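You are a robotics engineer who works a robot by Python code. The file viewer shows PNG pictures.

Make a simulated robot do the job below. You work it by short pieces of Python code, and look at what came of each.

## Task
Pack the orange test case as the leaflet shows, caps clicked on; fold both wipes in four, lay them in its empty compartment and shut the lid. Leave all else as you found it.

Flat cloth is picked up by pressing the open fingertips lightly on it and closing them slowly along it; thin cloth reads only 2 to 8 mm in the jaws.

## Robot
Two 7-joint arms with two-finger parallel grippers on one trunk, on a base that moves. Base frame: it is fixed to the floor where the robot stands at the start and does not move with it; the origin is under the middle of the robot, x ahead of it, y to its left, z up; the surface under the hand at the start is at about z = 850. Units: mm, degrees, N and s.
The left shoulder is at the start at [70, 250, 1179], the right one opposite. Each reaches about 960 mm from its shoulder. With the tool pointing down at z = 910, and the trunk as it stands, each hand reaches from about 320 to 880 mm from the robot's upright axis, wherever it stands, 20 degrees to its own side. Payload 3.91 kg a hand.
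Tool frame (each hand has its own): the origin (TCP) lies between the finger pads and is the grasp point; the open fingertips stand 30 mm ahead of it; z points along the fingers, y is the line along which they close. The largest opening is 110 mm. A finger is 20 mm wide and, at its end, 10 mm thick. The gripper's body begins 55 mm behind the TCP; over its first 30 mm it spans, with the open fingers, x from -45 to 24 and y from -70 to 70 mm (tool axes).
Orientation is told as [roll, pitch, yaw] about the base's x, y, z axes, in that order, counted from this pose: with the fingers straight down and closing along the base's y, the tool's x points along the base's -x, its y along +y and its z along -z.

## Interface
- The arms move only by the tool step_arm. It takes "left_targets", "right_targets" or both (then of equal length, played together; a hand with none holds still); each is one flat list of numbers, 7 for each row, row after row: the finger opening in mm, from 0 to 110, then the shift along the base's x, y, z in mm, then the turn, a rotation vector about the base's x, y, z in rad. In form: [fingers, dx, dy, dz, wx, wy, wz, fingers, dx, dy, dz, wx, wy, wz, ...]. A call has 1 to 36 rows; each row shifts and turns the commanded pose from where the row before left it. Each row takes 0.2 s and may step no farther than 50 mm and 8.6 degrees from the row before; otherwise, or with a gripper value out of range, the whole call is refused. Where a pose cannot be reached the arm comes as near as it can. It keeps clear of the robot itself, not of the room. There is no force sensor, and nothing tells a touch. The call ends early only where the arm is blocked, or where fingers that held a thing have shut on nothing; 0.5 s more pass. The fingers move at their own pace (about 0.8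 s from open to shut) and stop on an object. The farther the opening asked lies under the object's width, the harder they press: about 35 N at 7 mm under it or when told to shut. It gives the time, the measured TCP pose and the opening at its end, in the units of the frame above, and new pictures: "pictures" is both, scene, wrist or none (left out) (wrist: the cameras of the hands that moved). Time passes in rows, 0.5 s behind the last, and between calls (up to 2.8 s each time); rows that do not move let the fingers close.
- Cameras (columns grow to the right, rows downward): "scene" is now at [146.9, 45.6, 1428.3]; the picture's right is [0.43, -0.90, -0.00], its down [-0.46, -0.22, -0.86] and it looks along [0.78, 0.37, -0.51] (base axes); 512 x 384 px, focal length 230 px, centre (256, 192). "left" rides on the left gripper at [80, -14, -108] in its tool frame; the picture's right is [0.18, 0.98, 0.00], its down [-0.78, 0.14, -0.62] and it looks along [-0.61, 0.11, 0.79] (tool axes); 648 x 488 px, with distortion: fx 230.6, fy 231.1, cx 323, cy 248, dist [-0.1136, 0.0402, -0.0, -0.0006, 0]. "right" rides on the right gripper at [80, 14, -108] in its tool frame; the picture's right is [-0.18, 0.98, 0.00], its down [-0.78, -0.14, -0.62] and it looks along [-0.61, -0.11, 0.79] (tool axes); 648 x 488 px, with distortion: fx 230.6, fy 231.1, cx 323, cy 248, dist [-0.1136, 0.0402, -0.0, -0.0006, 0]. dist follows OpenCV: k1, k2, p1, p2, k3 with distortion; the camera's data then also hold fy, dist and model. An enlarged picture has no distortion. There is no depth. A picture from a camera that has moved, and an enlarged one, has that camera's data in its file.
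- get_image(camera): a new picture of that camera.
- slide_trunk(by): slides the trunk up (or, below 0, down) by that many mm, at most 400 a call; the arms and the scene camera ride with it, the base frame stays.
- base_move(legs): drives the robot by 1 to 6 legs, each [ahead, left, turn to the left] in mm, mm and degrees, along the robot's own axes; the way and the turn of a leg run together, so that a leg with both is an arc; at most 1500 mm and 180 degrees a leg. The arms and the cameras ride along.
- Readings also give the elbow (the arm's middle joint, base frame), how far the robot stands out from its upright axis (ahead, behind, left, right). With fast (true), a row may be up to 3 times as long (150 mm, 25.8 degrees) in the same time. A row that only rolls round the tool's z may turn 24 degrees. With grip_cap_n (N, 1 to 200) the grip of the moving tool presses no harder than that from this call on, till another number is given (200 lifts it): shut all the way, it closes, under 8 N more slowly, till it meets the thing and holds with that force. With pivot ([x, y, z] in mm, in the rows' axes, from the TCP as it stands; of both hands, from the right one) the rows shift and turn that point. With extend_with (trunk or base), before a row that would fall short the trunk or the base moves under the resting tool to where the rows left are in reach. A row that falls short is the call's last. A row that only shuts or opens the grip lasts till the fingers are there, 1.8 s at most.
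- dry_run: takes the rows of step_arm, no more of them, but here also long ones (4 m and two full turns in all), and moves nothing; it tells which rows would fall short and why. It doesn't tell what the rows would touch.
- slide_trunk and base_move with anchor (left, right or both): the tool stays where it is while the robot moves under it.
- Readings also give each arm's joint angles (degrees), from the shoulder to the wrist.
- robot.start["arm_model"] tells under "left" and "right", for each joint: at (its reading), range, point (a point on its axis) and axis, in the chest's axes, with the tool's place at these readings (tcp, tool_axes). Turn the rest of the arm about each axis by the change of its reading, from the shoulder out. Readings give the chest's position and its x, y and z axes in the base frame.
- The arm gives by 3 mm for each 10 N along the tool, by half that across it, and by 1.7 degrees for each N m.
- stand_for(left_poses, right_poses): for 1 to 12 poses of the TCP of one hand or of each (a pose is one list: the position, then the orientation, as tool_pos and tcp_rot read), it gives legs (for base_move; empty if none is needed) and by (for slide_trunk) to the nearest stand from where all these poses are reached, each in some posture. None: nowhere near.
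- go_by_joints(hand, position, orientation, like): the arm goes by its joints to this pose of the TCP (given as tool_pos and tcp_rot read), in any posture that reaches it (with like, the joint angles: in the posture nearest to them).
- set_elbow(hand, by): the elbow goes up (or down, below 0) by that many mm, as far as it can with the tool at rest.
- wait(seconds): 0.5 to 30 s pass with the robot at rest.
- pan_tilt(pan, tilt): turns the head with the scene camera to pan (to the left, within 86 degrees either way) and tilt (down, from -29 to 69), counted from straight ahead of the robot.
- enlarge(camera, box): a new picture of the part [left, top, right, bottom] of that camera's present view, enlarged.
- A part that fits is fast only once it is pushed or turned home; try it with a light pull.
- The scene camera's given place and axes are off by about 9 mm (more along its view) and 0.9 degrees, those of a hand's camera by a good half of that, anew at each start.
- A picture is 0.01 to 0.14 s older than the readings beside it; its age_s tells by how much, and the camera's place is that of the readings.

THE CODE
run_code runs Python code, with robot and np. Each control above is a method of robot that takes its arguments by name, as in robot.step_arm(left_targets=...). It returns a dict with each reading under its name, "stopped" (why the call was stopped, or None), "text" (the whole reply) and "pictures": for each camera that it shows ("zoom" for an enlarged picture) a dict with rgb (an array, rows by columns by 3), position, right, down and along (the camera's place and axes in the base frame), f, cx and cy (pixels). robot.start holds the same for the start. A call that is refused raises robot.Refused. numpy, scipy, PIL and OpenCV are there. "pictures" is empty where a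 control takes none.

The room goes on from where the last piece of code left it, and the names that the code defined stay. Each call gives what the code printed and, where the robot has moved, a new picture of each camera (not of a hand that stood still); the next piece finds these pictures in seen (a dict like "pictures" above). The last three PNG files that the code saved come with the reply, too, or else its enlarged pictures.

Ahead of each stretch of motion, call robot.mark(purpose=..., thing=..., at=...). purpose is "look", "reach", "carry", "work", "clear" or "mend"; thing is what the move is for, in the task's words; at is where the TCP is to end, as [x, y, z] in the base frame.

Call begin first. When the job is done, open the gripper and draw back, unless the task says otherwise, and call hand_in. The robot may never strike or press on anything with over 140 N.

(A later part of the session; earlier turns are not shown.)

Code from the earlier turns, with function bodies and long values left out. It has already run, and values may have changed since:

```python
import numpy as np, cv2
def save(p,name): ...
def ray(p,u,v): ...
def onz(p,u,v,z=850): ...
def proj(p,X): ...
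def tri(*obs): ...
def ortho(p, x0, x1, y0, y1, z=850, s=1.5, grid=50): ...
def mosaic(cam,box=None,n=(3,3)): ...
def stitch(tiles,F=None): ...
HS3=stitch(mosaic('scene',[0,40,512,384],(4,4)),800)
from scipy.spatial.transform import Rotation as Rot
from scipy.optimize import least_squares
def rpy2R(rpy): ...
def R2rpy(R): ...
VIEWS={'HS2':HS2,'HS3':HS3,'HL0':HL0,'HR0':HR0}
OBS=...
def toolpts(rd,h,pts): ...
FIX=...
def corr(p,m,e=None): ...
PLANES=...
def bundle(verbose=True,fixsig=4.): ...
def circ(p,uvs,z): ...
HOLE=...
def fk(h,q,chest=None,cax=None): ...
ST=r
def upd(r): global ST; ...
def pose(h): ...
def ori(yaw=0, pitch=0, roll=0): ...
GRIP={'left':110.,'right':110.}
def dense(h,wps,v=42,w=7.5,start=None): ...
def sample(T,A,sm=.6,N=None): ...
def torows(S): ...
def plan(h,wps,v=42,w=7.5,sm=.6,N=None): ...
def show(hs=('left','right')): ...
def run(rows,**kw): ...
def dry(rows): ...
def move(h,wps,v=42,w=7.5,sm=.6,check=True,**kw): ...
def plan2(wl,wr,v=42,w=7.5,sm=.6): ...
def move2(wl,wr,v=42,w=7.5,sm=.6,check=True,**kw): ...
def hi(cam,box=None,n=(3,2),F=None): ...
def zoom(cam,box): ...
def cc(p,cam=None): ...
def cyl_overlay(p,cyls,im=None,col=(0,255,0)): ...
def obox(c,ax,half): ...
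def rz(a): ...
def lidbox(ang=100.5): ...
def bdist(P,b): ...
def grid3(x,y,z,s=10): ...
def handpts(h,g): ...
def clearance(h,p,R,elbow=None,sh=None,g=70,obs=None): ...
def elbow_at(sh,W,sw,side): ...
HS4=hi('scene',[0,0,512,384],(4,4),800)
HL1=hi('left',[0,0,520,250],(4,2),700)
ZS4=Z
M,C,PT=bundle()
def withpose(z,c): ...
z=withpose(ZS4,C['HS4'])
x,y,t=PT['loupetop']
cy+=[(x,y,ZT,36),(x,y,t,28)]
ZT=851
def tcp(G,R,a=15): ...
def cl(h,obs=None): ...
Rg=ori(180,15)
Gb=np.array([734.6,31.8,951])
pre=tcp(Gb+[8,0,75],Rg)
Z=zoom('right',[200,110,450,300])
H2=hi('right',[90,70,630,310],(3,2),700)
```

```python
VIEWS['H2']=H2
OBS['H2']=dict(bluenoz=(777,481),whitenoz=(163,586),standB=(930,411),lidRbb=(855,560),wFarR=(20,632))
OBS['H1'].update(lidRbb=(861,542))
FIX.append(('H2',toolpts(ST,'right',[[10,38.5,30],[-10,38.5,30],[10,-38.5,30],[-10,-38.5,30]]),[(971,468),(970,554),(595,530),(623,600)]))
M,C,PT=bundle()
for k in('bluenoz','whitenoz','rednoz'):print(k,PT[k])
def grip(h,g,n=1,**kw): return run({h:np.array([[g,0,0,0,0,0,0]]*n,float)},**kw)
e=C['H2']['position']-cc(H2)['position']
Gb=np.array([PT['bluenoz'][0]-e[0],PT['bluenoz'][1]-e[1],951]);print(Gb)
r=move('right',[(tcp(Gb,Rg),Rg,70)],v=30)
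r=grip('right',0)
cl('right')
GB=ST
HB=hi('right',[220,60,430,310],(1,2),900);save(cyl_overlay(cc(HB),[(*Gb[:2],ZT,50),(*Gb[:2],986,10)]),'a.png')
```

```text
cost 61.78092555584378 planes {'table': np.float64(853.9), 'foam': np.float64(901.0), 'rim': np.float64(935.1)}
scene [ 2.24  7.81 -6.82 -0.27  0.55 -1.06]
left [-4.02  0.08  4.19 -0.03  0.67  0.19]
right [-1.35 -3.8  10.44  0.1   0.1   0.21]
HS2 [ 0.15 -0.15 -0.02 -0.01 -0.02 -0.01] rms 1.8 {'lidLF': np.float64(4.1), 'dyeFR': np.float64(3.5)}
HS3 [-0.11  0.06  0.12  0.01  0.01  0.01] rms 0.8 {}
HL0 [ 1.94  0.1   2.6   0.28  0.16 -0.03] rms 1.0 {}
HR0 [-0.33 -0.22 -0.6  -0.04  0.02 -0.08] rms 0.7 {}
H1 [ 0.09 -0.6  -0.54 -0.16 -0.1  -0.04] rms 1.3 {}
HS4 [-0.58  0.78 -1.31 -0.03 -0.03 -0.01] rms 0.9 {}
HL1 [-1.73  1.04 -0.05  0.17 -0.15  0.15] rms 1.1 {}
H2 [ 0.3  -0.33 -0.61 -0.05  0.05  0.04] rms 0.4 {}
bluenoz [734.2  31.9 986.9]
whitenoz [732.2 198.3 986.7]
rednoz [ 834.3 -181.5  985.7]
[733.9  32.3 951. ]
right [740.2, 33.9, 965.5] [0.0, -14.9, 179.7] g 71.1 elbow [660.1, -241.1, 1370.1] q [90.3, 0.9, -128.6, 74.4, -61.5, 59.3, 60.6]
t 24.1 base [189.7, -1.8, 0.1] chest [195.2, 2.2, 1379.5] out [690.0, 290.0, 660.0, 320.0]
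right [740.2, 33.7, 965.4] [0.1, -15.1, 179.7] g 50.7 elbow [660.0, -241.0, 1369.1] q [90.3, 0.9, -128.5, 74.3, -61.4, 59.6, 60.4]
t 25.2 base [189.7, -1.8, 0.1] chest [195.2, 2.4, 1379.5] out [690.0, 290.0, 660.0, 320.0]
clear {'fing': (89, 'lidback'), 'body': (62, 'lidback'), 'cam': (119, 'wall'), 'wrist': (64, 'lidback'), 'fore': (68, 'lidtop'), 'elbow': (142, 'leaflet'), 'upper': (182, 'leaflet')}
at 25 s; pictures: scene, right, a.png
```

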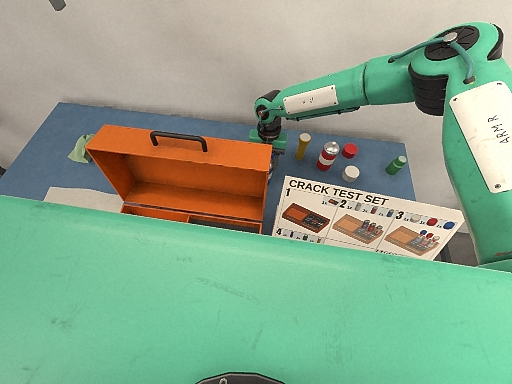

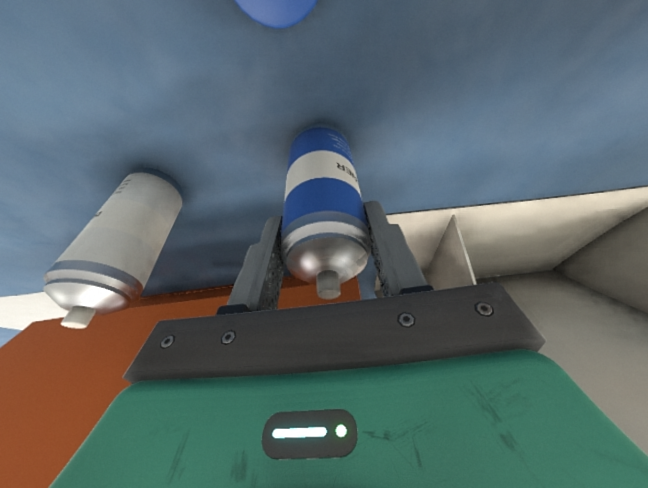

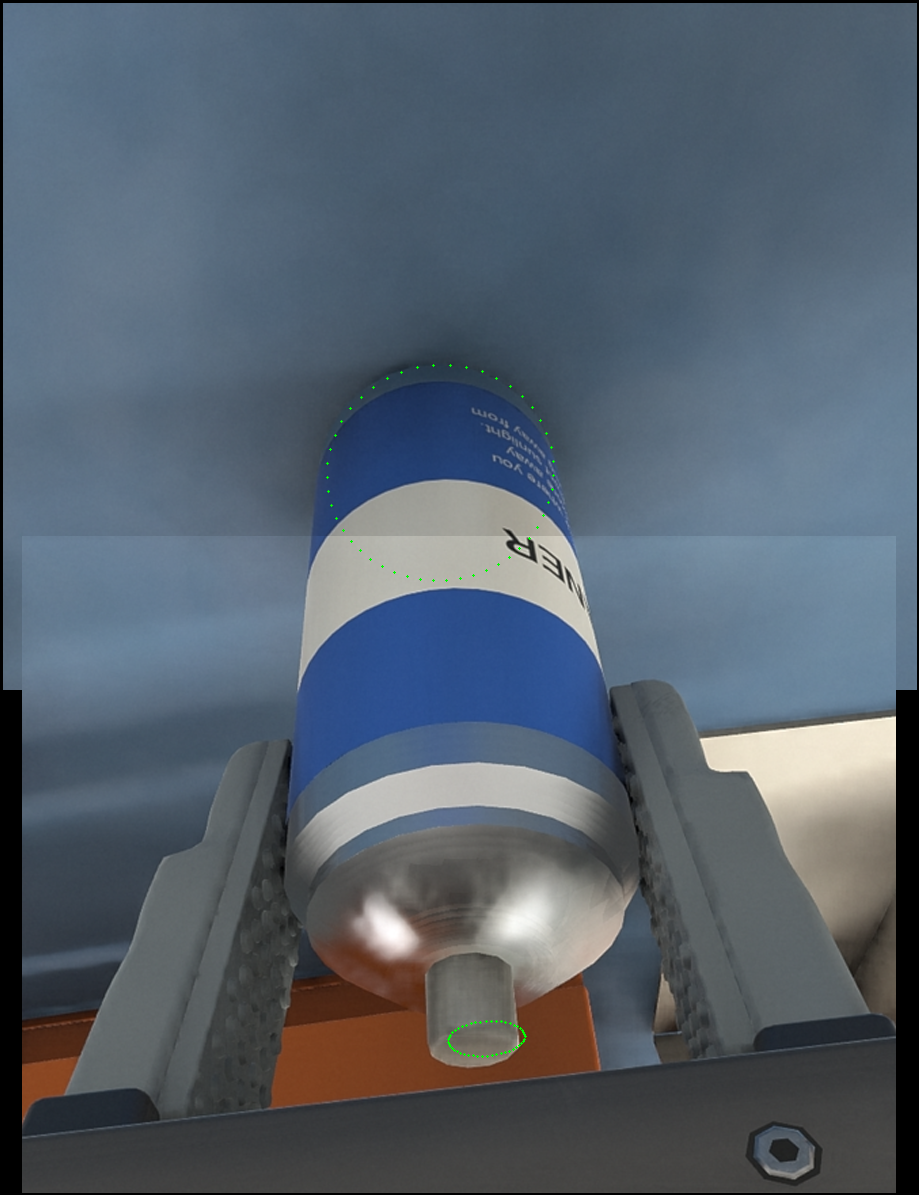

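```python
def hold(h,bottom):
    p,R=pose(h);HOLD[h]=dict(b=R.T@(np.array(bottom,float)-p),up=R.T@np.array([0,0,1.]),R=R,yaw=R2rpy(R)[2])
HOLD={}
def heldpose(h,bottom,yaw):
    H=HOLD[h];R=rz(yaw-H['yaw'])@H['R'];return np.array(bottom,float)-R@H['b'],R
def heldnow(h):
    p,R=pose(h);return p+R@HOLD[h]['b'],R@HOLD[h]['up']
hold('right',[734.4,33.4,ZT])
c=C['HS3']
HOLEPX={k:proj(corr(HS3,np.array([2.04,8.37,-6.88,-.26,.47,-1.14]),np.array([-.12,-.01,.07,0,0,.01])),[*v,901.2])[0] for k,v in HOLE.items()}
HOLE={k:onz(c,*uv,901)[:2] for k,uv in HOLEPX.items()};print(HOLE)
hb=HOLE['blue']
robot.mark(purpose='carry',thing='blue cleaner can',at=list(heldpose('right',[*hb,855],-30)[0]))
w=[heldpose('right',[745,30,930],180)+(0,30),heldpose('right',[750,10,1120],185),heldpose('right',[700,10,1215],225),heldpose('right',[530,70,1225],285),heldpose('right',[478,150,1130],320),heldpose('right',[*hb,990],330),heldpose('right',[*hb,913],330)+(0,30)]
r=move('right',w)
cl('right');print(heldnow('right'))
H3=hi('right',[170,20,480,300],(2,2),900)
b,up=heldnow('right')
im=cyl_overlay(cc(H3),[(*HOLE[k],901,54) for k in('blue','red')]);save(cyl_overlay(cc(H3),[(*b,50)],im,(255,0,255)),'a.png')
```

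```text
{'blue': array([480.4, 193.3]), 'red': array([481. , 122.1]), 'white': array([482. ,  50.8]), 'lamp': array([374. , 192.2]), 'loupe': array([375.1, 120.8]), 'marker': array([376. ,  49.4])}
right [474.6, 196.1, 1027.5] [0.0, -14.9, -30.1] g 50.7 elbow [618.1, -73.9, 1341.0] q [85.0, -23.4, -113.1, 100.4, -104.9, 83.9, -22.2]
t 32.3 base [189.7, -1.8, 0.1] chest [194.6, 3.5, 1380.0] out [570.0, 290.0, 660.0, 320.0]
clear {'fing': (67, 'lidbot'), 'body': (54, 'lidtop'), 'cam': (155, 'lidtop'), 'wrist': (86, 'lidtop'), 'fore': (88, 'lidtop'), 'elbow': (76, 'lidtop'), 'upper': (137, 'lidtop')}
(array([479.3, 193.5, 913.1]), array([ 0., -0.,  1.]))
at 32 s; pictures: scene, right, a.png
```

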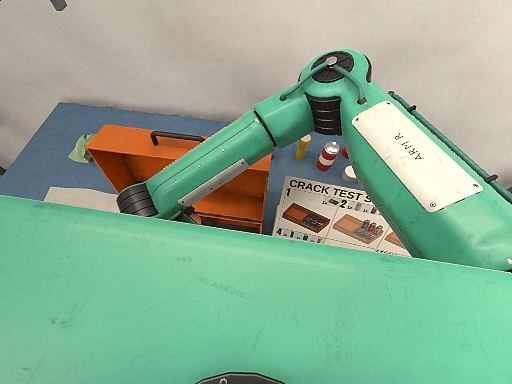

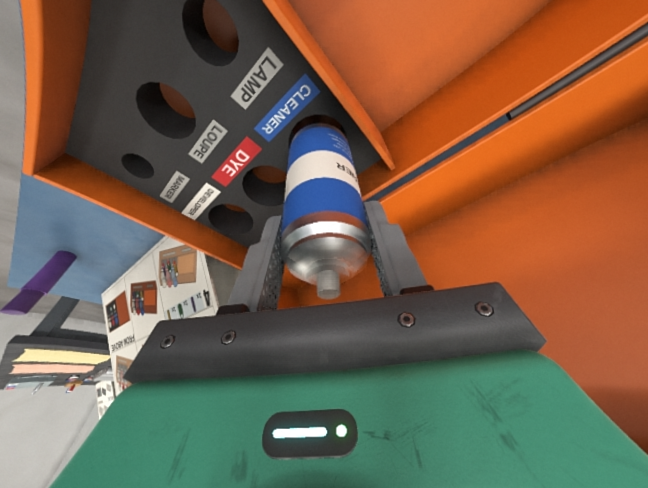

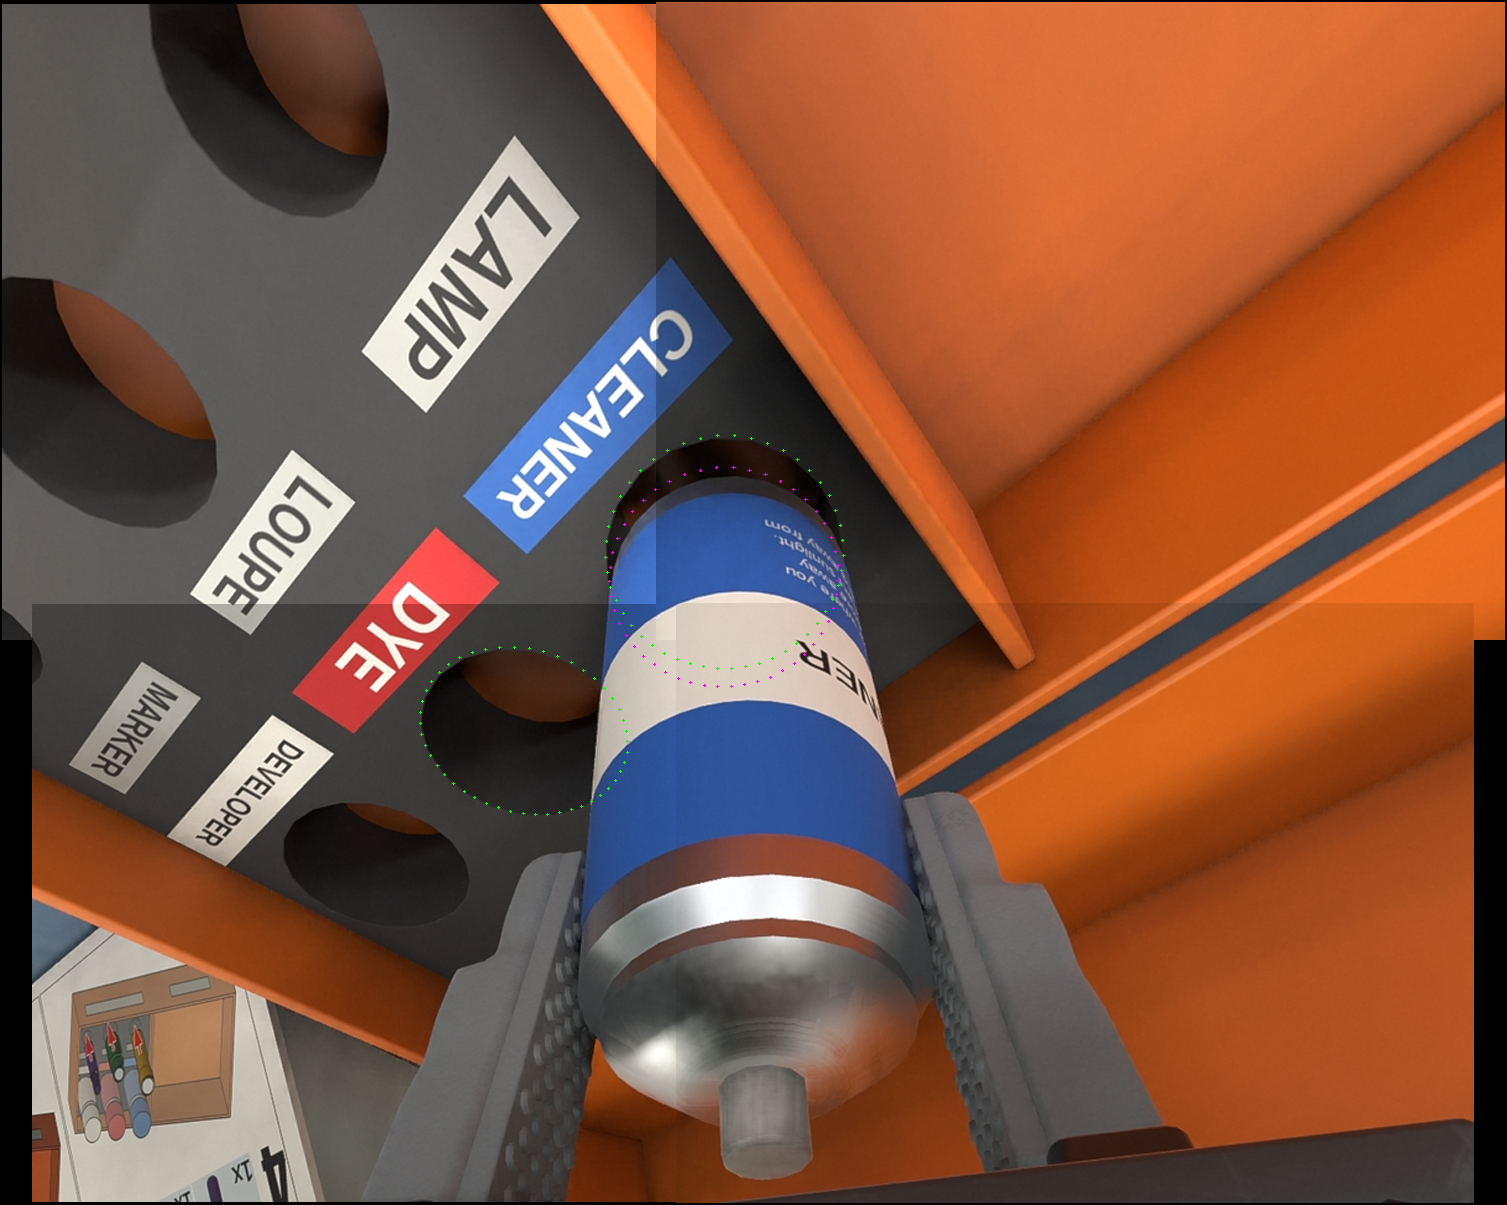

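```python
def camR(p):
    R=np.stack([p['right'],p['down'],p['along']],1).astype(float);U,_,Vt=np.linalg.svd(R);return U@Vt
MNT={}
for h in('left','right'):
    p=robot.start['pictures'][h];Rt=rpy2R(robot.start[h+'_tcp_rot']);MNT[h]=(Rt.T@(p['position']-np.array(robot.start[h+'_tool_pos'])),Rt.T@camR(p));print(MNT[h][0])
def toolfrom(p,h):
    Rt=camR(p)@MNT[h][1].T;return np.array(p['position'])-Rt@MNT[h][0],Rt
for p in(H2,HB,H3): a,b=toolfrom(p,'right');print(a,R2rpy(b))
g=robot.get_image(camera='right');print(g.keys())
def fitc(p,uvs,z,d):
    P=np.array([onz(p,u,v,z) for u,v in uvs])[:,:2]
    c0=circ(p,uvs,z)[0]
    s=least_squares(lambda c:np.linalg.norm(P-c,axis=1)-d/2,c0);return s.x.round(2),np.abs(s.fun).max().round(2)
c=cc(H3)
print(heldnow('right'))
```

```text
[  80.9  -14.7 -108.2]
[  79.4   13.9 -107.5]
[ 747.2   30.5 1040.5] [  -0.4  -14.9 -179.8]
[741.7  33.1 965. ] [ -0.1 -15.  179.8]
[ 475.1  196.8 1027. ] [ -0.1 -14.8 -30.1]
dict_keys(['stopped', 'text', 'taken', 'pictures'])
(array([479.3, 193.5, 913.1]), array([ 0., -0.,  1.]))
at 32 s; pictures: none, as the robot has not moved
```

```python
from scipy.ndimage import map_coordinates
def edges(p,uv,nrm,rng=12):
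    im=cv2.GaussianBlur(p['rgb'],(0,0),1.).astype(float);s=np.arange(-rng,rng+.01,.25)
    U=uv[:,0,None]+nrm[:,0,None]*s;V=uv[:,1,None]+nrm[:,1,None]*s
    pr=np.stack([map_coordinates(im[...,k],[V,U],order=1,mode='nearest') for k in range(3)],-1)
    g=np.linalg.norm(pr[:,8:]-pr[:,:-8],axis=-1);i=g.argmax(1)
    return uv+nrm*s[4:-4][i][:,None],g.max(1)
def fitarc(p,x,y,z,d,arc=(-70,70),rng=10,free='xy',n=50,draw=None):
    # arc in degrees about the direction from the circle to the camera
    v=np.array([x,y,z,d],float);idx=['xyzd'.index(k) for k in free]
    for it,rg in enumerate((rng,max(4,rng//2))):
        a0=np.arctan2(p['position'][1]-v[1],p['position'][0]-v[0]);a=a0+np.radians(np.linspace(*arc,n))
        cpt=lambda v,a:np.c_[v[0]+v[3]/2*np.cos(a),v[1]+v[3]/2*np.sin(a),np.full(len(a),v[2])]
        uv=proj(p,cpt(v,a));t=proj(p,cpt(v,a+.01))-uv;t/=np.linalg.norm(t,axis=1)[:,None];nr=np.c_[-t[:,1],t[:,0]]
        e,g=edges(p,uv,nr,rg);O=p['position'];D=np.array([ray(p,*q)[1] for q in e])
        def f(u):
            w=v.copy();w[idx]=u;P=O+D*((w[2]-O[2])/D[:,2])[:,None];return np.linalg.norm(P[:,:2]-w[:2],axis=1)-w[3]/2
        s=least_squares(f,v[idx],loss='cauchy',f_scale=.3);v[idx]=s.x
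    if draw is not None:
        for q in e:cv2.circle(draw,(int(round(q[0])),int(round(q[1]))),2,(0,255,0),-1)
    return v.round(2),float(np.median(np.abs(s.fun)).round(2))
def fitsil(p,x,y,z0,z1,d,rng=10,n=25,draw=None,tilt=False):
    v=np.array([x,y,0,0],float);O=np.array(p['position']);zs=np.linspace(z0,z1,n);zm=(z0+z1)/2
    for rg in(rng,max(4,rng//2)):
        L=np.linalg.norm(O[:2]-v[:2]);a0=np.arctan2(O[1]-v[1],O[0]-v[0]);da=np.arccos(d/2/L);E=[]
        for sg in(1,-1):
            P=np.c_[v[0]+v[2]*(zs-zm)+d/2*np.cos(a0+sg*da),v[1]+v[3]*(zs-zm)+d/2*np.sin(a0+sg*da),zs]
            uv=proj(p,P);t=uv[-1]-uv[0];t/=np.linalg.norm(t);E.append(edges(p,uv,np.tile([-t[1],t[0]],(n,1)),rg)[0])
        e=np.vstack(E);D=np.array([ray(p,*q)[1] for q in e]);k=4 if tilt else 2
        def f(u):
            w=v.copy();w[:k]=u;N=np.cross(D,[w[2],w[3],1]);N/=np.linalg.norm(N,axis=1)[:,None]
            return np.abs(N@(np.array([w[0],w[1],zm])-O))-d/2
        s=least_squares(f,v[:k],loss='cauchy',f_scale=.3);v[:k]=s.x
    if draw is not None:
        for q in e:cv2.circle(draw,(int(round(q[0])),int(round(q[1]))),2,(255,0,255),-1)
    return np.r_[v[:2],np.degrees(v[2:])].round(2),float(np.median(np.abs(s.fun)).round(2))
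np.set_printoptions(precision=2)
c2=C['H2'];print('on table',fitsil(c2,734.2,31.9,862,950,50),fitsil(c2,734.2,31.9,862,950,50,tilt=True),PT['bluenoz'])
print('band',fitarc(c2,734.2,31.9,857,50,free='z'),fitarc(c2,734.2,31.9,889,50,free='z',rng=14),fitarc(c2,734.2,31.9,919,50,free='z',rng=14))
c=cc(H3);im=H3['rgb'].copy()
print('held',fitsil(c,481,193,925,1000,50,draw=im),fitsil(c,481,193,925,1000,50,tilt=True))
print('hole',fitarc(c,*HOLE['blue'],901,54,arc=(-65,65),rng=7,draw=im),fitarc(c,*HOLE['red'],901,54,arc=(20,200),rng=7,draw=im),fitarc(c,*HOLE['red'],901,54,arc=(-200,-20),rng=7))
for k in('lamp','loupe','white'):print(k,fitarc(c,*HOLE[k],901,{'lamp':34,'loupe':44,'white':54}[k],arc=(100,260),rng=7),HOLE[k])
save(im,'a.png')
```

```text
on table (array([737.41,  31.59,   0.  ,   0.  ]), 0.23) (array([735.5 ,  32.29,   3.76,  -1.29]), 0.17) [734.19  31.94 986.91]
band (array([734.2 ,  31.9 , 859.98,  50.  ]), 0.15) (array([734.2 ,  31.9 , 894.97,  50.  ]), 0.2) (array([734.2 ,  31.9 , 925.17,  50.  ]), 0.16)
held (array([477.44, 195.85,   0.  ,   0.  ]), 0.13) (array([477.47, 195.83,  -0.68,   0.18]), 0.04)
hole (array([480.93, 192.78, 901.  ,  54.  ]), 0.1) (array([481.66, 122.07, 901.  ,  54.  ]), 0.1) (array([480.84, 121.6 , 901.  ,  54.  ]), 0.36)
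lamp (array([375.07, 191.86, 901.  ,  34.  ]), 0.06) [374.02 192.24]
loupe (array([375.8 , 120.78, 901.  ,  44.  ]), 0.1) [375.07 120.84]
white (array([481.88,  51.19, 901.  ,  54.  ]), 0.1) [482.02  50.75]
at 32 s; pictures: a.png
```

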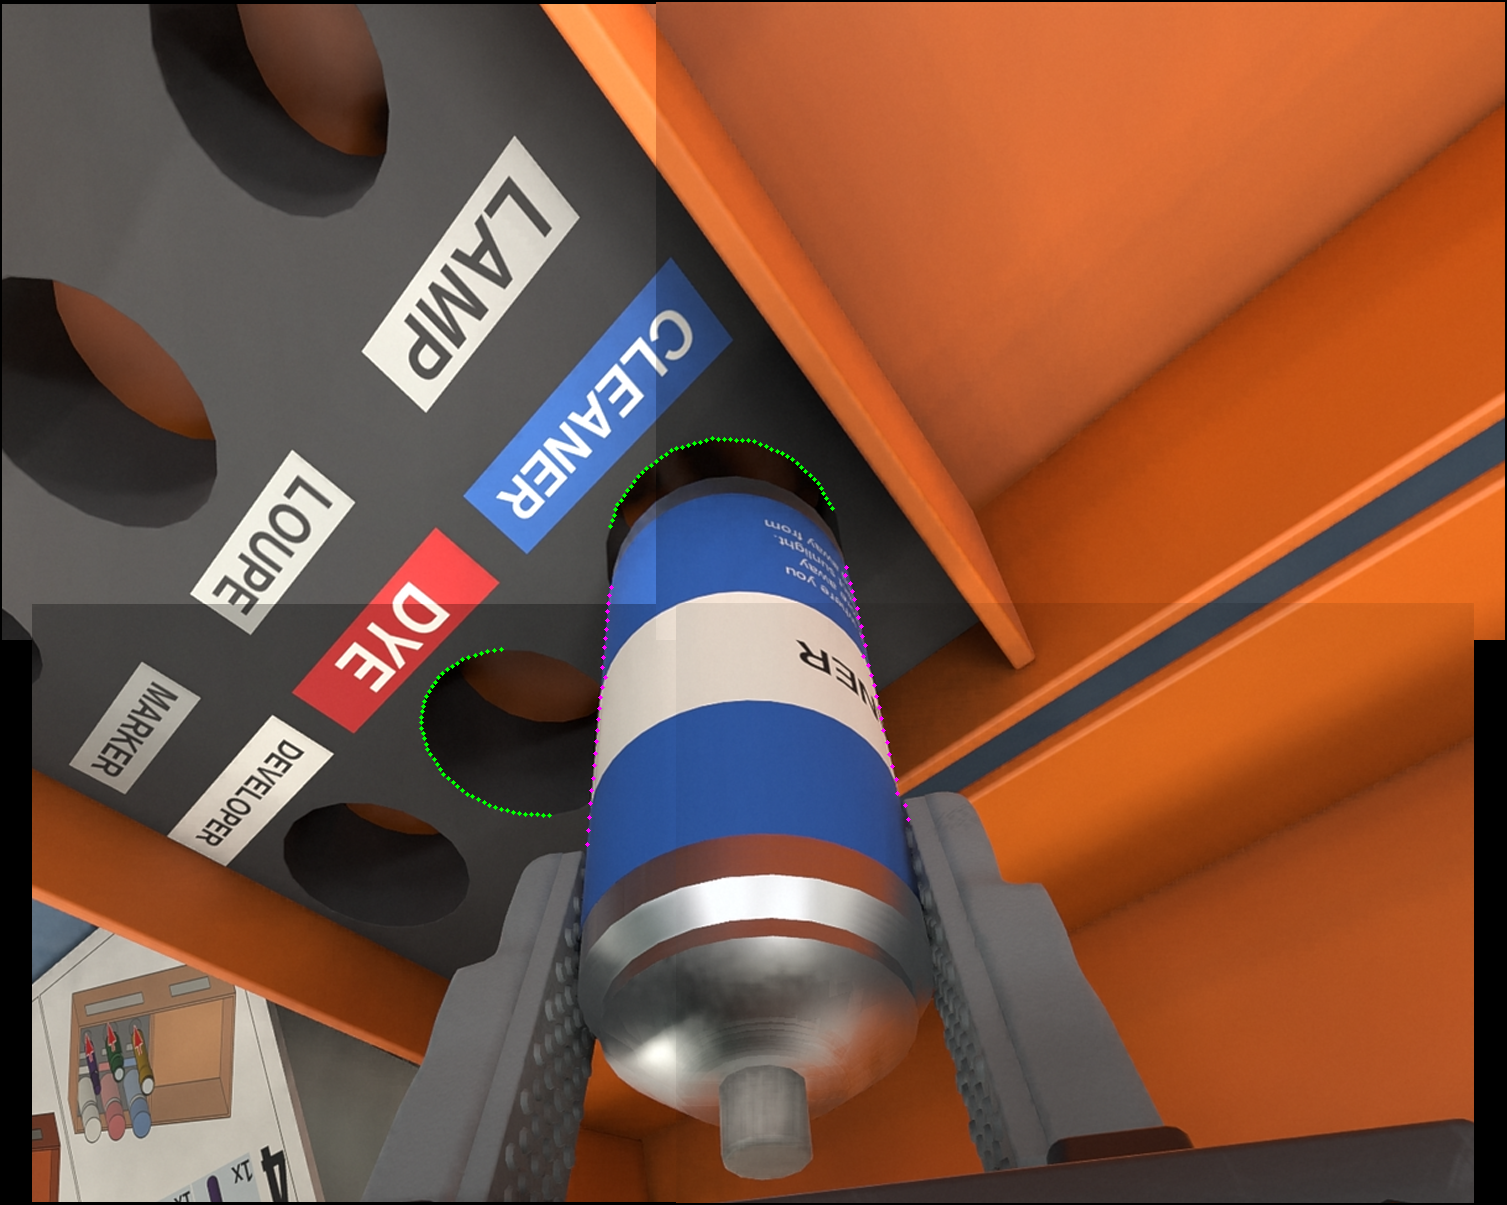

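```python
def dia(p,x,y,z0,z1,d,rng=8):
    v,e=fitsil(p,x,y,z0,z1,d,rng);O=np.array(p['position'])[:2]
    return round(d*np.linalg.norm(np.array([x,y])-O)/np.linalg.norm(v[:2]-O),2),e
print('white H2',dia(C['H2'],*PT['whitenoz'][:2],865,945,51.5))
print('blue H2',dia(C['H2'],*PT['bluenoz'][:2],865,945,51.5))
print('red HS4',dia(withpose(ZS4,C['HS4']),*PT['rednoz'][:2],862,945,51.5,5))
print('red HL1',dia(C['HL1'],*PT['rednoz'][:2],862,945,51.5,5),'blue',dia(C['HL1'],*PT['bluenoz'][:2],862,945,51.5,5))
print('red HR0',dia(C['HR0'],*PT['rednoz'][:2],862,945,51.5,5))
print('lamp',dia(withpose(ZS4,C['HS4']),*PT['lamptop'][:2],860,930,32,5),dia(C['HL1'],*PT['lamptop'][:2],860,930,32,5),dia(C['HR0'],*PT['lamptop'][:2],860,930,32,5))
print('loupe',dia(withpose(ZS4,C['HS4']),*PT['loupetop'][:2],858,895,42,5),dia(C['HR0'],*PT['loupetop'][:2],858,895,42,5))
for k,d in(('blue',54),('red',54),('white',54)): print(k,fitarc(C['HR0'],*HOLE[k],901,d,arc=(0,355),free='xyd',rng=6),fitarc(C['HS3'],*HOLE[k],901,d,arc=(0,355),free='xyd',rng=6))
for k,d in(('lamp',34),('loupe',44),('marker',28)): print(k,fitarc(C['HS3'],*HOLE[k],901,d,arc=(0,355),free='xyd',rng=6))
print('white in H3',fitarc(c,*HOLE['white'],901,54,arc=(0,355),free='xyd',rng=6))
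for d in(51,51.5,52):print(d,fitsil(c,481,193,925,1000,d))
# label-based depth check of this view
pts=dict(lampBL=(579,217),lampBR=(426,411),clFL=(671,258),clBL=(732,340),clBR=(527,553),clFR=(463,496),dyeFL=(436,528),dyeBL=(499,582),dyeBR=(353,732),dyeFR=(292,692),devFL=(274,716),devBL=(333,754))
for k,uv in pts.items():print(k,onz(c,*uv,901)[:2]-PT[k][:2])
```

```text
white H2 (np.float64(52.11), 0.09)
blue H2 (np.float64(51.55), 0.17)
red HS4 (np.float64(52.03), 0.21)
red HL1 (np.float64(51.88), 0.27) blue (np.float64(51.86), 0.14)
red HR0 (np.float64(52.09), 0.17)
lamp (np.float64(31.49), 0.2) (np.float64(31.76), 0.12) (np.float64(31.8), 0.17)
loupe (np.float64(40.95), 0.4) (np.float64(41.07), 0.13)
blue (array([480.14, 193.04, 901.  ,  53.63]), 0.09) (array([480.25, 193.61, 901.  ,  53.67]), 0.04)
red (array([481.07, 121.69, 901.  ,  53.6 ]), 0.08) (array([481.15, 122.12, 901.  ,  53.65]), 0.03)
white (array([481.95,  50.31, 901.  ,  53.66]), 0.09) (array([481.87,  50.81, 901.  ,  53.63]), 0.19)
lamp (array([374.11, 192.39, 901.  ,  33.95]), 0.14)
loupe (array([374.99, 120.94, 901.  ,  43.88]), 0.15)
marker (array([375.84,  49.53, 901.  ,  28.02]), 0.08)
white in H3 (array([482.12,  50.76, 901.  ,  53.28]), 0.13)
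51 (array([479.  , 194.67,   0.  ,   0.  ]), 0.14)
51.5 (array([479.78, 194.09,   0.  ,   0.  ]), 0.12)
52 (array([480.58, 193.45,   0.  ,   0.  ]), 0.14)
lampBL [ 0.87 -0.76]
lampBR [ 0.82 -0.2 ]
clFL [1.8  0.31]
clBL [ 0.91 -1.05]
clBR [ 0.77 -0.49]
clFR [0.43 0.04]
dyeFL [ 0.92 -0.45]
dyeBL [ 0.86 -0.87]
dyeBR [ 0.5  -0.34]
dyeFR [ 0.56 -0.06]
devFL [ 1.25 -0.39]
devBL [ 0.69 -0.88]
at 32 s; pictures: none, as the robot has not moved
```

```python
def rel(h,steps,g=None,**kw):
    g=GRIP[h] if g is None else g
    rows=np.array([[g,*s,*([0,0,0] if len(s)==3 else [])] for s in steps],float)
    return run({h:rows},**kw)
robot.mark(purpose='carry',thing='blue cleaner can into its hole',at=[475,195,969])
r=rel('right',[[.5,-.8,-4],[0,0,-5],[0,0,-3],[0,0,-3],[0,0,-3]])
print(heldnow('right'))
H4=hi('right',[250,90,400,230],(1,1));c=cc(H4);im=H4['rgb'].copy()
print('held',fitsil(c,481,193,912,980,51.9,draw=im));print('hole',fitarc(c,*HOLE['blue'],901,53.7,arc=(-65,65),rng=7,draw=im));save(H4,'a.png')
```

```text
right [475.6, 194.9, 1009.9] [0.1, -14.8, -30.2] g 50.7 elbow [615.0, -91.9, 1283.2] q [75.9, -20.6, -110.7, 99.4, -112.6, 90.5, -24.9]
t 33.6 base [189.7, -1.8, 0.1] chest [194.5, 3.5, 1379.0] out [570.0, 290.0, 660.0, 320.0]
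(array([480.26, 192.57, 895.47]), array([ 0., -0.,  1.]))
held (array([481.34, 192.66,   0.  ,   0.  ]), 0.16)
hole (array([481.23, 193.26, 901.  ,  53.7 ]), 0.09)
at 34 s; pictures: scene, right, a.png
```

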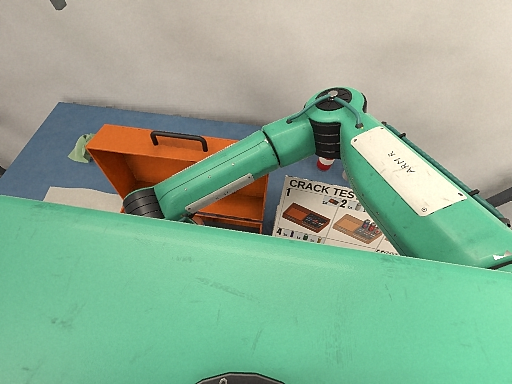

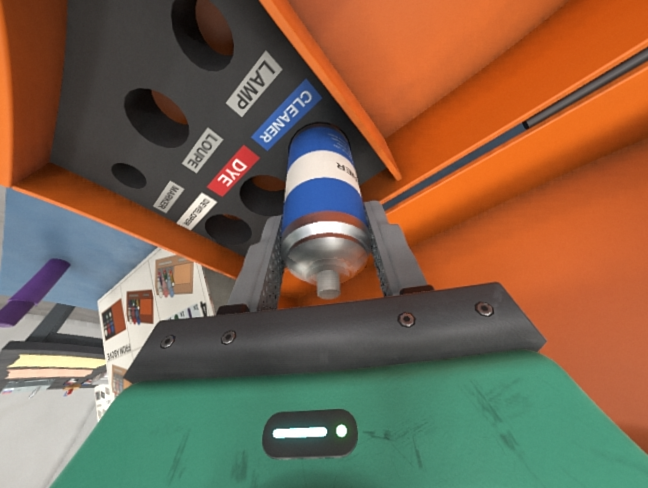

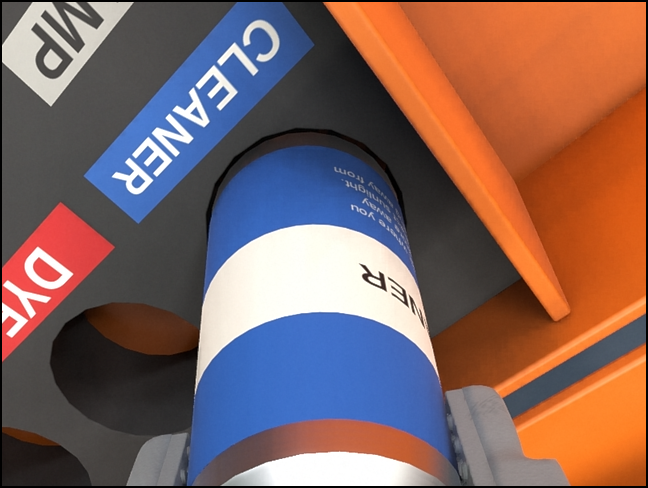

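```python
cl('right')
def swivel(h):
    pts,_=fk(h,ST[h+'_joint angles'],ST['chest position'],ST['chest axes']);sh,e,W=pts[1],pts[3],pts[5]
    d=W-sh;d/=np.linalg.norm(d);up=np.array([0,0,1.])-d*d[2];up/=np.linalg.norm(up);o=np.cross(up,d)*(1 if h=='left' else -1)
    return np.degrees(np.arctan2((e-sh)@o,(e-sh)@up)).round(1)
print(swivel('right'))
p,R=pose('right');sh=np.array([260,-248,1379.])
for sw in(40,60,80,90,100,110,120,140):
    p2=p-[0,0,42];e,L=elbow_at(sh,p2-R[:,2]*190,sw,-1);k=clearance('right',p2,R,e,sh,60);print(sw,e,k['fore'],k['elbow'],k['upper'])
```

```text
clear {'fing': (52, 'lidbot'), 'body': (57, 'lidtop'), 'cam': (158, 'lidtop'), 'wrist': (84, 'lidtop'), 'fore': (58, 'lidtop'), 'elbow': (32, 'lidtop'), 'upper': (95, 'leaflet')}
89.3
40 [ 546.18   23.59 1444.86] (91, 'lidtop') (141, 'lidtop') (219, 'lidtop')
60 [ 592.34  -25.4  1379.46] (75, 'lidtop') (88, 'lidtop') (156, 'lidtop')
80 [ 609.68  -70.91 1299.23] (49, 'lidtop') (31, 'lidtop') (98, 'lidtop')
90 [ 606.74  -90.6  1256.54] (32, 'lidtop') (4, 'lidtop') (68, 'leaflet')
100 [ 596.11 -107.44 1213.85] (14, 'lidtop') (-13, 'lidtop') (25, 'leaflet')
110 [ 578.1  -120.9  1172.46] (14, 'lidtop') (-14, 'lidtop') (-14, 'leaflet')
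120 [ 553.27 -130.59 1133.62] (26, 'lidR') (-30, 'leaflet') (-30, 'leaflet')
140 [ 486.32 -137.56 1068.22] (56, 'leaflet') (-6, 'leaflet') (-6, 'leaflet')
at 34 s; pictures: none, as the robot has not moved
```

```python
r=upd(robot.slide_trunk(by=80,anchor='right'));show(['right']);cl('right');print(swivel('right'),heldnow('right'))
H4=hi('right',[250,90,400,230],(1,1));c=cc(H4);im=H4['rgb'].copy()
print('held',fitsil(c,481,193,912,980,51.9,draw=im));print('hole',fitarc(c,*HOLE['blue'],901,53.7,arc=(-65,65),rng=7,draw=im));save(H4,'a.png')
```

```text
right [475.1, 195.6, 1009.1] [0.1, -14.8, -30.2] g 50.7 elbow [599.1, -87.0, 1322.1] q [69.6, -21.5, -118.9, 92.4, -118.1, 84.0, -25.9]
t 35.5 base [189.7, -1.8, 0.1] chest [194.6, 3.8, 1458.7] out [570.0, 290.0, 660.0, 320.0]
clear {'fing': (52, 'lidbot'), 'body': (58, 'lidtop'), 'cam': (159, 'lidtop'), 'wrist': (85, 'lidtop'), 'fore': (78, 'lidtop'), 'elbow': (61, 'lidtop'), 'upper': (125, 'lidtop')}
88.7 (array([479.76, 193.27, 894.67]), array([ 0., -0.,  1.]))
held (array([480.7 , 193.08,   0.  ,   0.  ]), 0.16)
hole (array([481.19, 193.57, 901.  ,  53.7 ]), 0.08)
at 36 s; pictures: scene, left, a.png
```

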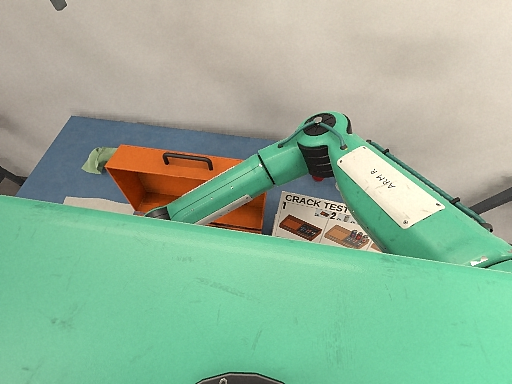

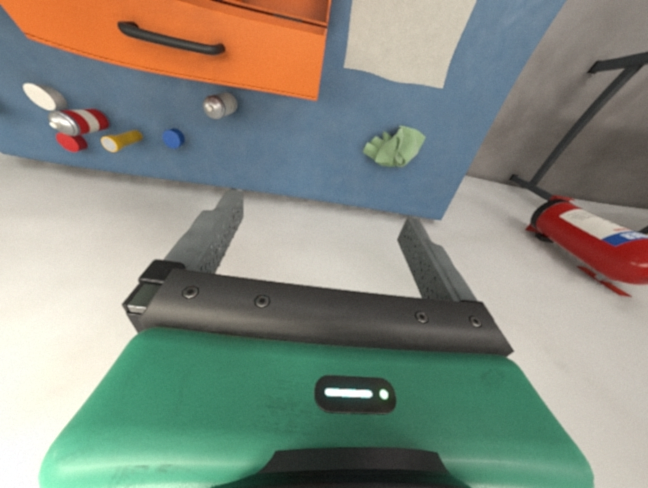

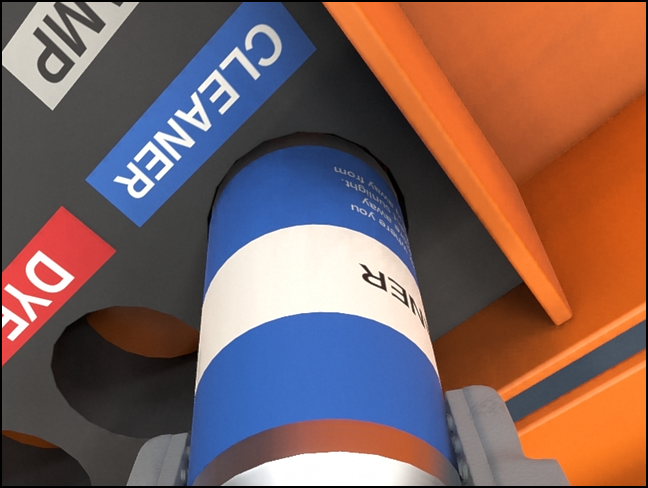

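```python
r=rel('right',[[.3,.3,-7],[0,0,-13],[0,0,-13],[0,0,-6]])
cl('right');print(swivel('right'),heldnow('right'))
H4=hi('right',[250,90,400,230],(1,1));c=cc(H4);im=H4['rgb'].copy()
print('held',fitsil(c,481,193,905,940,51.9,draw=im));print('hole',fitarc(c,*HOLE['blue'],901,53.7,arc=(-65,65),rng=4,draw=im));save(H4,'a.png')
```

```text
right [475.9, 195.7, 971.0] [0.1, -14.7, -29.7] g 50.7 elbow [573.9, -111.3, 1254.0] q [58.0, -17.8, -115.5, 88.0, -129.1, 88.5, -32.7]
t 36.7 base [189.7, -1.8, 0.1] chest [194.6, 3.5, 1459.7] out [570.0, 290.0, 660.0, 320.0]
clear {'fing': (31, 'lidbot'), 'body': (69, 'lidtop'), 'cam': (152, 'lidbot'), 'wrist': (90, 'lidtop'), 'fore': (44, 'lidtop'), 'elbow': (17, 'lidtop'), 'upper': (66, 'leaflet')}
101.8 (array([480.41, 193.51, 856.56]), array([ 0.01, -0.  ,  1.  ]))
held (array([481.17, 193.27,   0.  ,   0.  ]), 0.08)
hole (array([481.53, 193.99, 901.  ,  53.7 ]), 0.08)
at 37 s; pictures: scene, right, a.png
```

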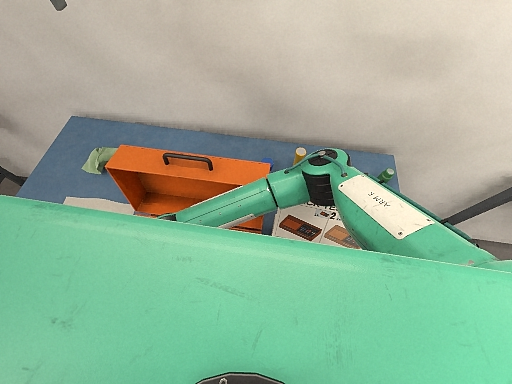

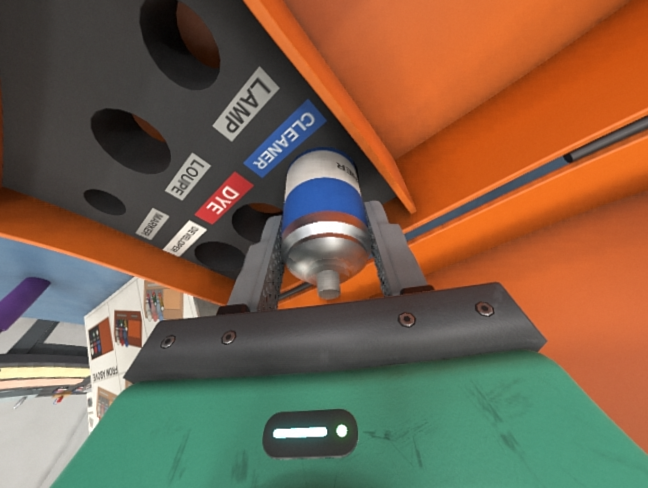

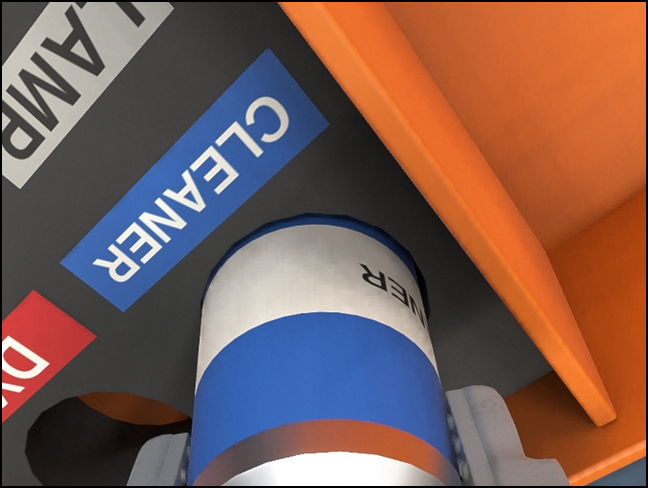

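```python
robot.mark(purpose='clear',thing='blue cleaner can',at=[450,100,1150])
r=upd(robot.set_elbow(hand='right',by=60));show(['right']);cl('right');print(swivel('right'))
def ik(h,p,R,q0,sw=None,chest=None):
    chest=np.array(ST['chest position'] if chest is None else chest,float);side=1 if h=='left' else -1
    def f(q):
        pts,Rt=fk(h,q,chest);res=list((pts[7]+[4,1,-3]-p))+list(Rot.from_matrix(Rt@R.T).as_rotvec()*200)
        if sw is not None:
            sh,e,W=pts[1],pts[3],pts[5];d=W-sh;d/=np.linalg.norm(d);up=np.array([0,0,1.])-d*d[2];up/=np.linalg.norm(up);o=np.cross(up,d)*side
            res.append(np.degrees(np.arctan2((e-sh)@o,(e-sh)@up))-sw)
        return np.r_[res,1e-3*(q-q0)]
    q0=np.array(q0,float);s=least_squares(f,q0);return s.x.round(0),round(s.cost,1)
for k in('blue','red','white','lamp','loupe','marker'):
    for h in('right','left'):
        R=ori(0,15);p=np.array([*HOLE[k],970]);p[0]-=4;o=[]
        for sw in(30,60,90):
            q,cst=ik(h,p,R,ST[h+'_joint angles'],sw);pts,_=fk(h,q,np.array(ST['chest position']));kk=clearance(h,p,R,pts[3],pts[1],60)
            o.append((sw,'j2',q[1],'j3',q[2],'j7',q[6],min(kk['fore'][0],kk['elbow'][0])))
        print(k,h,' | '.join(' '.join(map(str,x)) for x in o))
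```

```text
right [475.5, 195.9, 970.6] [0.0, -14.8, -29.7] g 50.7 elbow [586.8, -88.0, 1296.1] q [64.9, -21.4, -121.6, 87.9, -121.9, 82.0, -28.0]
t 37.5 base [189.7, -1.8, 0.1] chest [194.5, 4.4, 1460.4] out [570.0, 290.0, 670.0, 320.0]
clear {'fing': (32, 'lidbot'), 'body': (70, 'lidtop'), 'cam': (152, 'lidbot'), 'wrist': (91, 'lidtop'), 'fore': (57, 'lidtop'), 'elbow': (35, 'lidtop'), 'upper': (103, 'lidtop')}
90.5
blue right 30 j2 -49.0 j3 -147.0 j7 -32.0 103 | 60 j2 -32.0 j3 -137.0 j7 -40.0 85 | 90 j2 -19.0 j3 -123.0 j7 -53.0 39
blue left 30 j2 174.0 j3 15.0 j7 163.0 72 | 60 j2 150.0 j3 33.0 j7 133.0 73 | 90 j2 132.0 j3 63.0 j7 104.0 71
red right 30 j2 -43.0 j3 -149.0 j7 -19.0 100 | 60 j2 -25.0 j3 -138.0 j7 -34.0 80 | 90 j2 -10.0 j3 -124.0 j7 -50.0 53
red left 30 j2 193.0 j3 17.0 j7 175.0 78 | 60 j2 169.0 j3 32.0 j7 146.0 54 | 90 j2 25.0 j3 55.0 j7 117.0 31
white right 30 j2 -37.0 j3 -153.0 j7 -9.0 96 | 60 j2 -16.0 j3 -141.0 j7 -30.0 75 | 90 j2 0.0 j3 -126.0 j7 -49.0 66
white left 30 j2 206.0 j3 21.0 j7 178.0 87 | 60 j2 183.0 j3 34.0 j7 151.0 62 | 90 j2 11.0 j3 53.0 j7 124.0 10
lamp right 30 j2 -60.0 j3 -143.0 j7 -17.0 198 | 60 j2 -43.0 j3 -139.0 j7 -26.0 137 | 90 j2 -28.0 j3 -130.0 j7 -38.0 60
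lamp left 30 j2 199.0 j3 3.0 j7 193.0 63 | 60 j2 173.0 j3 16.0 j7 164.0 36 | 90 j2 28.0 j3 37.0 j7 134.0 42
loupe right 30 j2 -57.0 j3 -145.0 j7 -2.0 194 | 60 j2 -38.0 j3 -142.0 j7 -17.0 127 | 90 j2 -21.0 j3 -132.0 j7 -33.0 56
loupe left 30 j2 220.0 j3 8.0 j7 204.0 125 | 60 j2 194.0 j3 19.0 j7 177.0 58 | 90 j2 7.0 j3 34.0 j7 148.0 12
marker right 30 j2 -54.0 j3 -151.0 j7 11.0 187 | 60 j2 -32.0 j3 -146.0 j7 -10.0 114 | 90 j2 -13.0 j3 -136.0 j7 -29.0 78
marker left 30 j2 228.0 j3 18.0 j7 202.0 169 | 60 j2 204.0 j3 26.0 j7 177.0 95 | 90 j2 -6.0 j3 38.0 j7 149.0 14
at 37 s; pictures: scene
```

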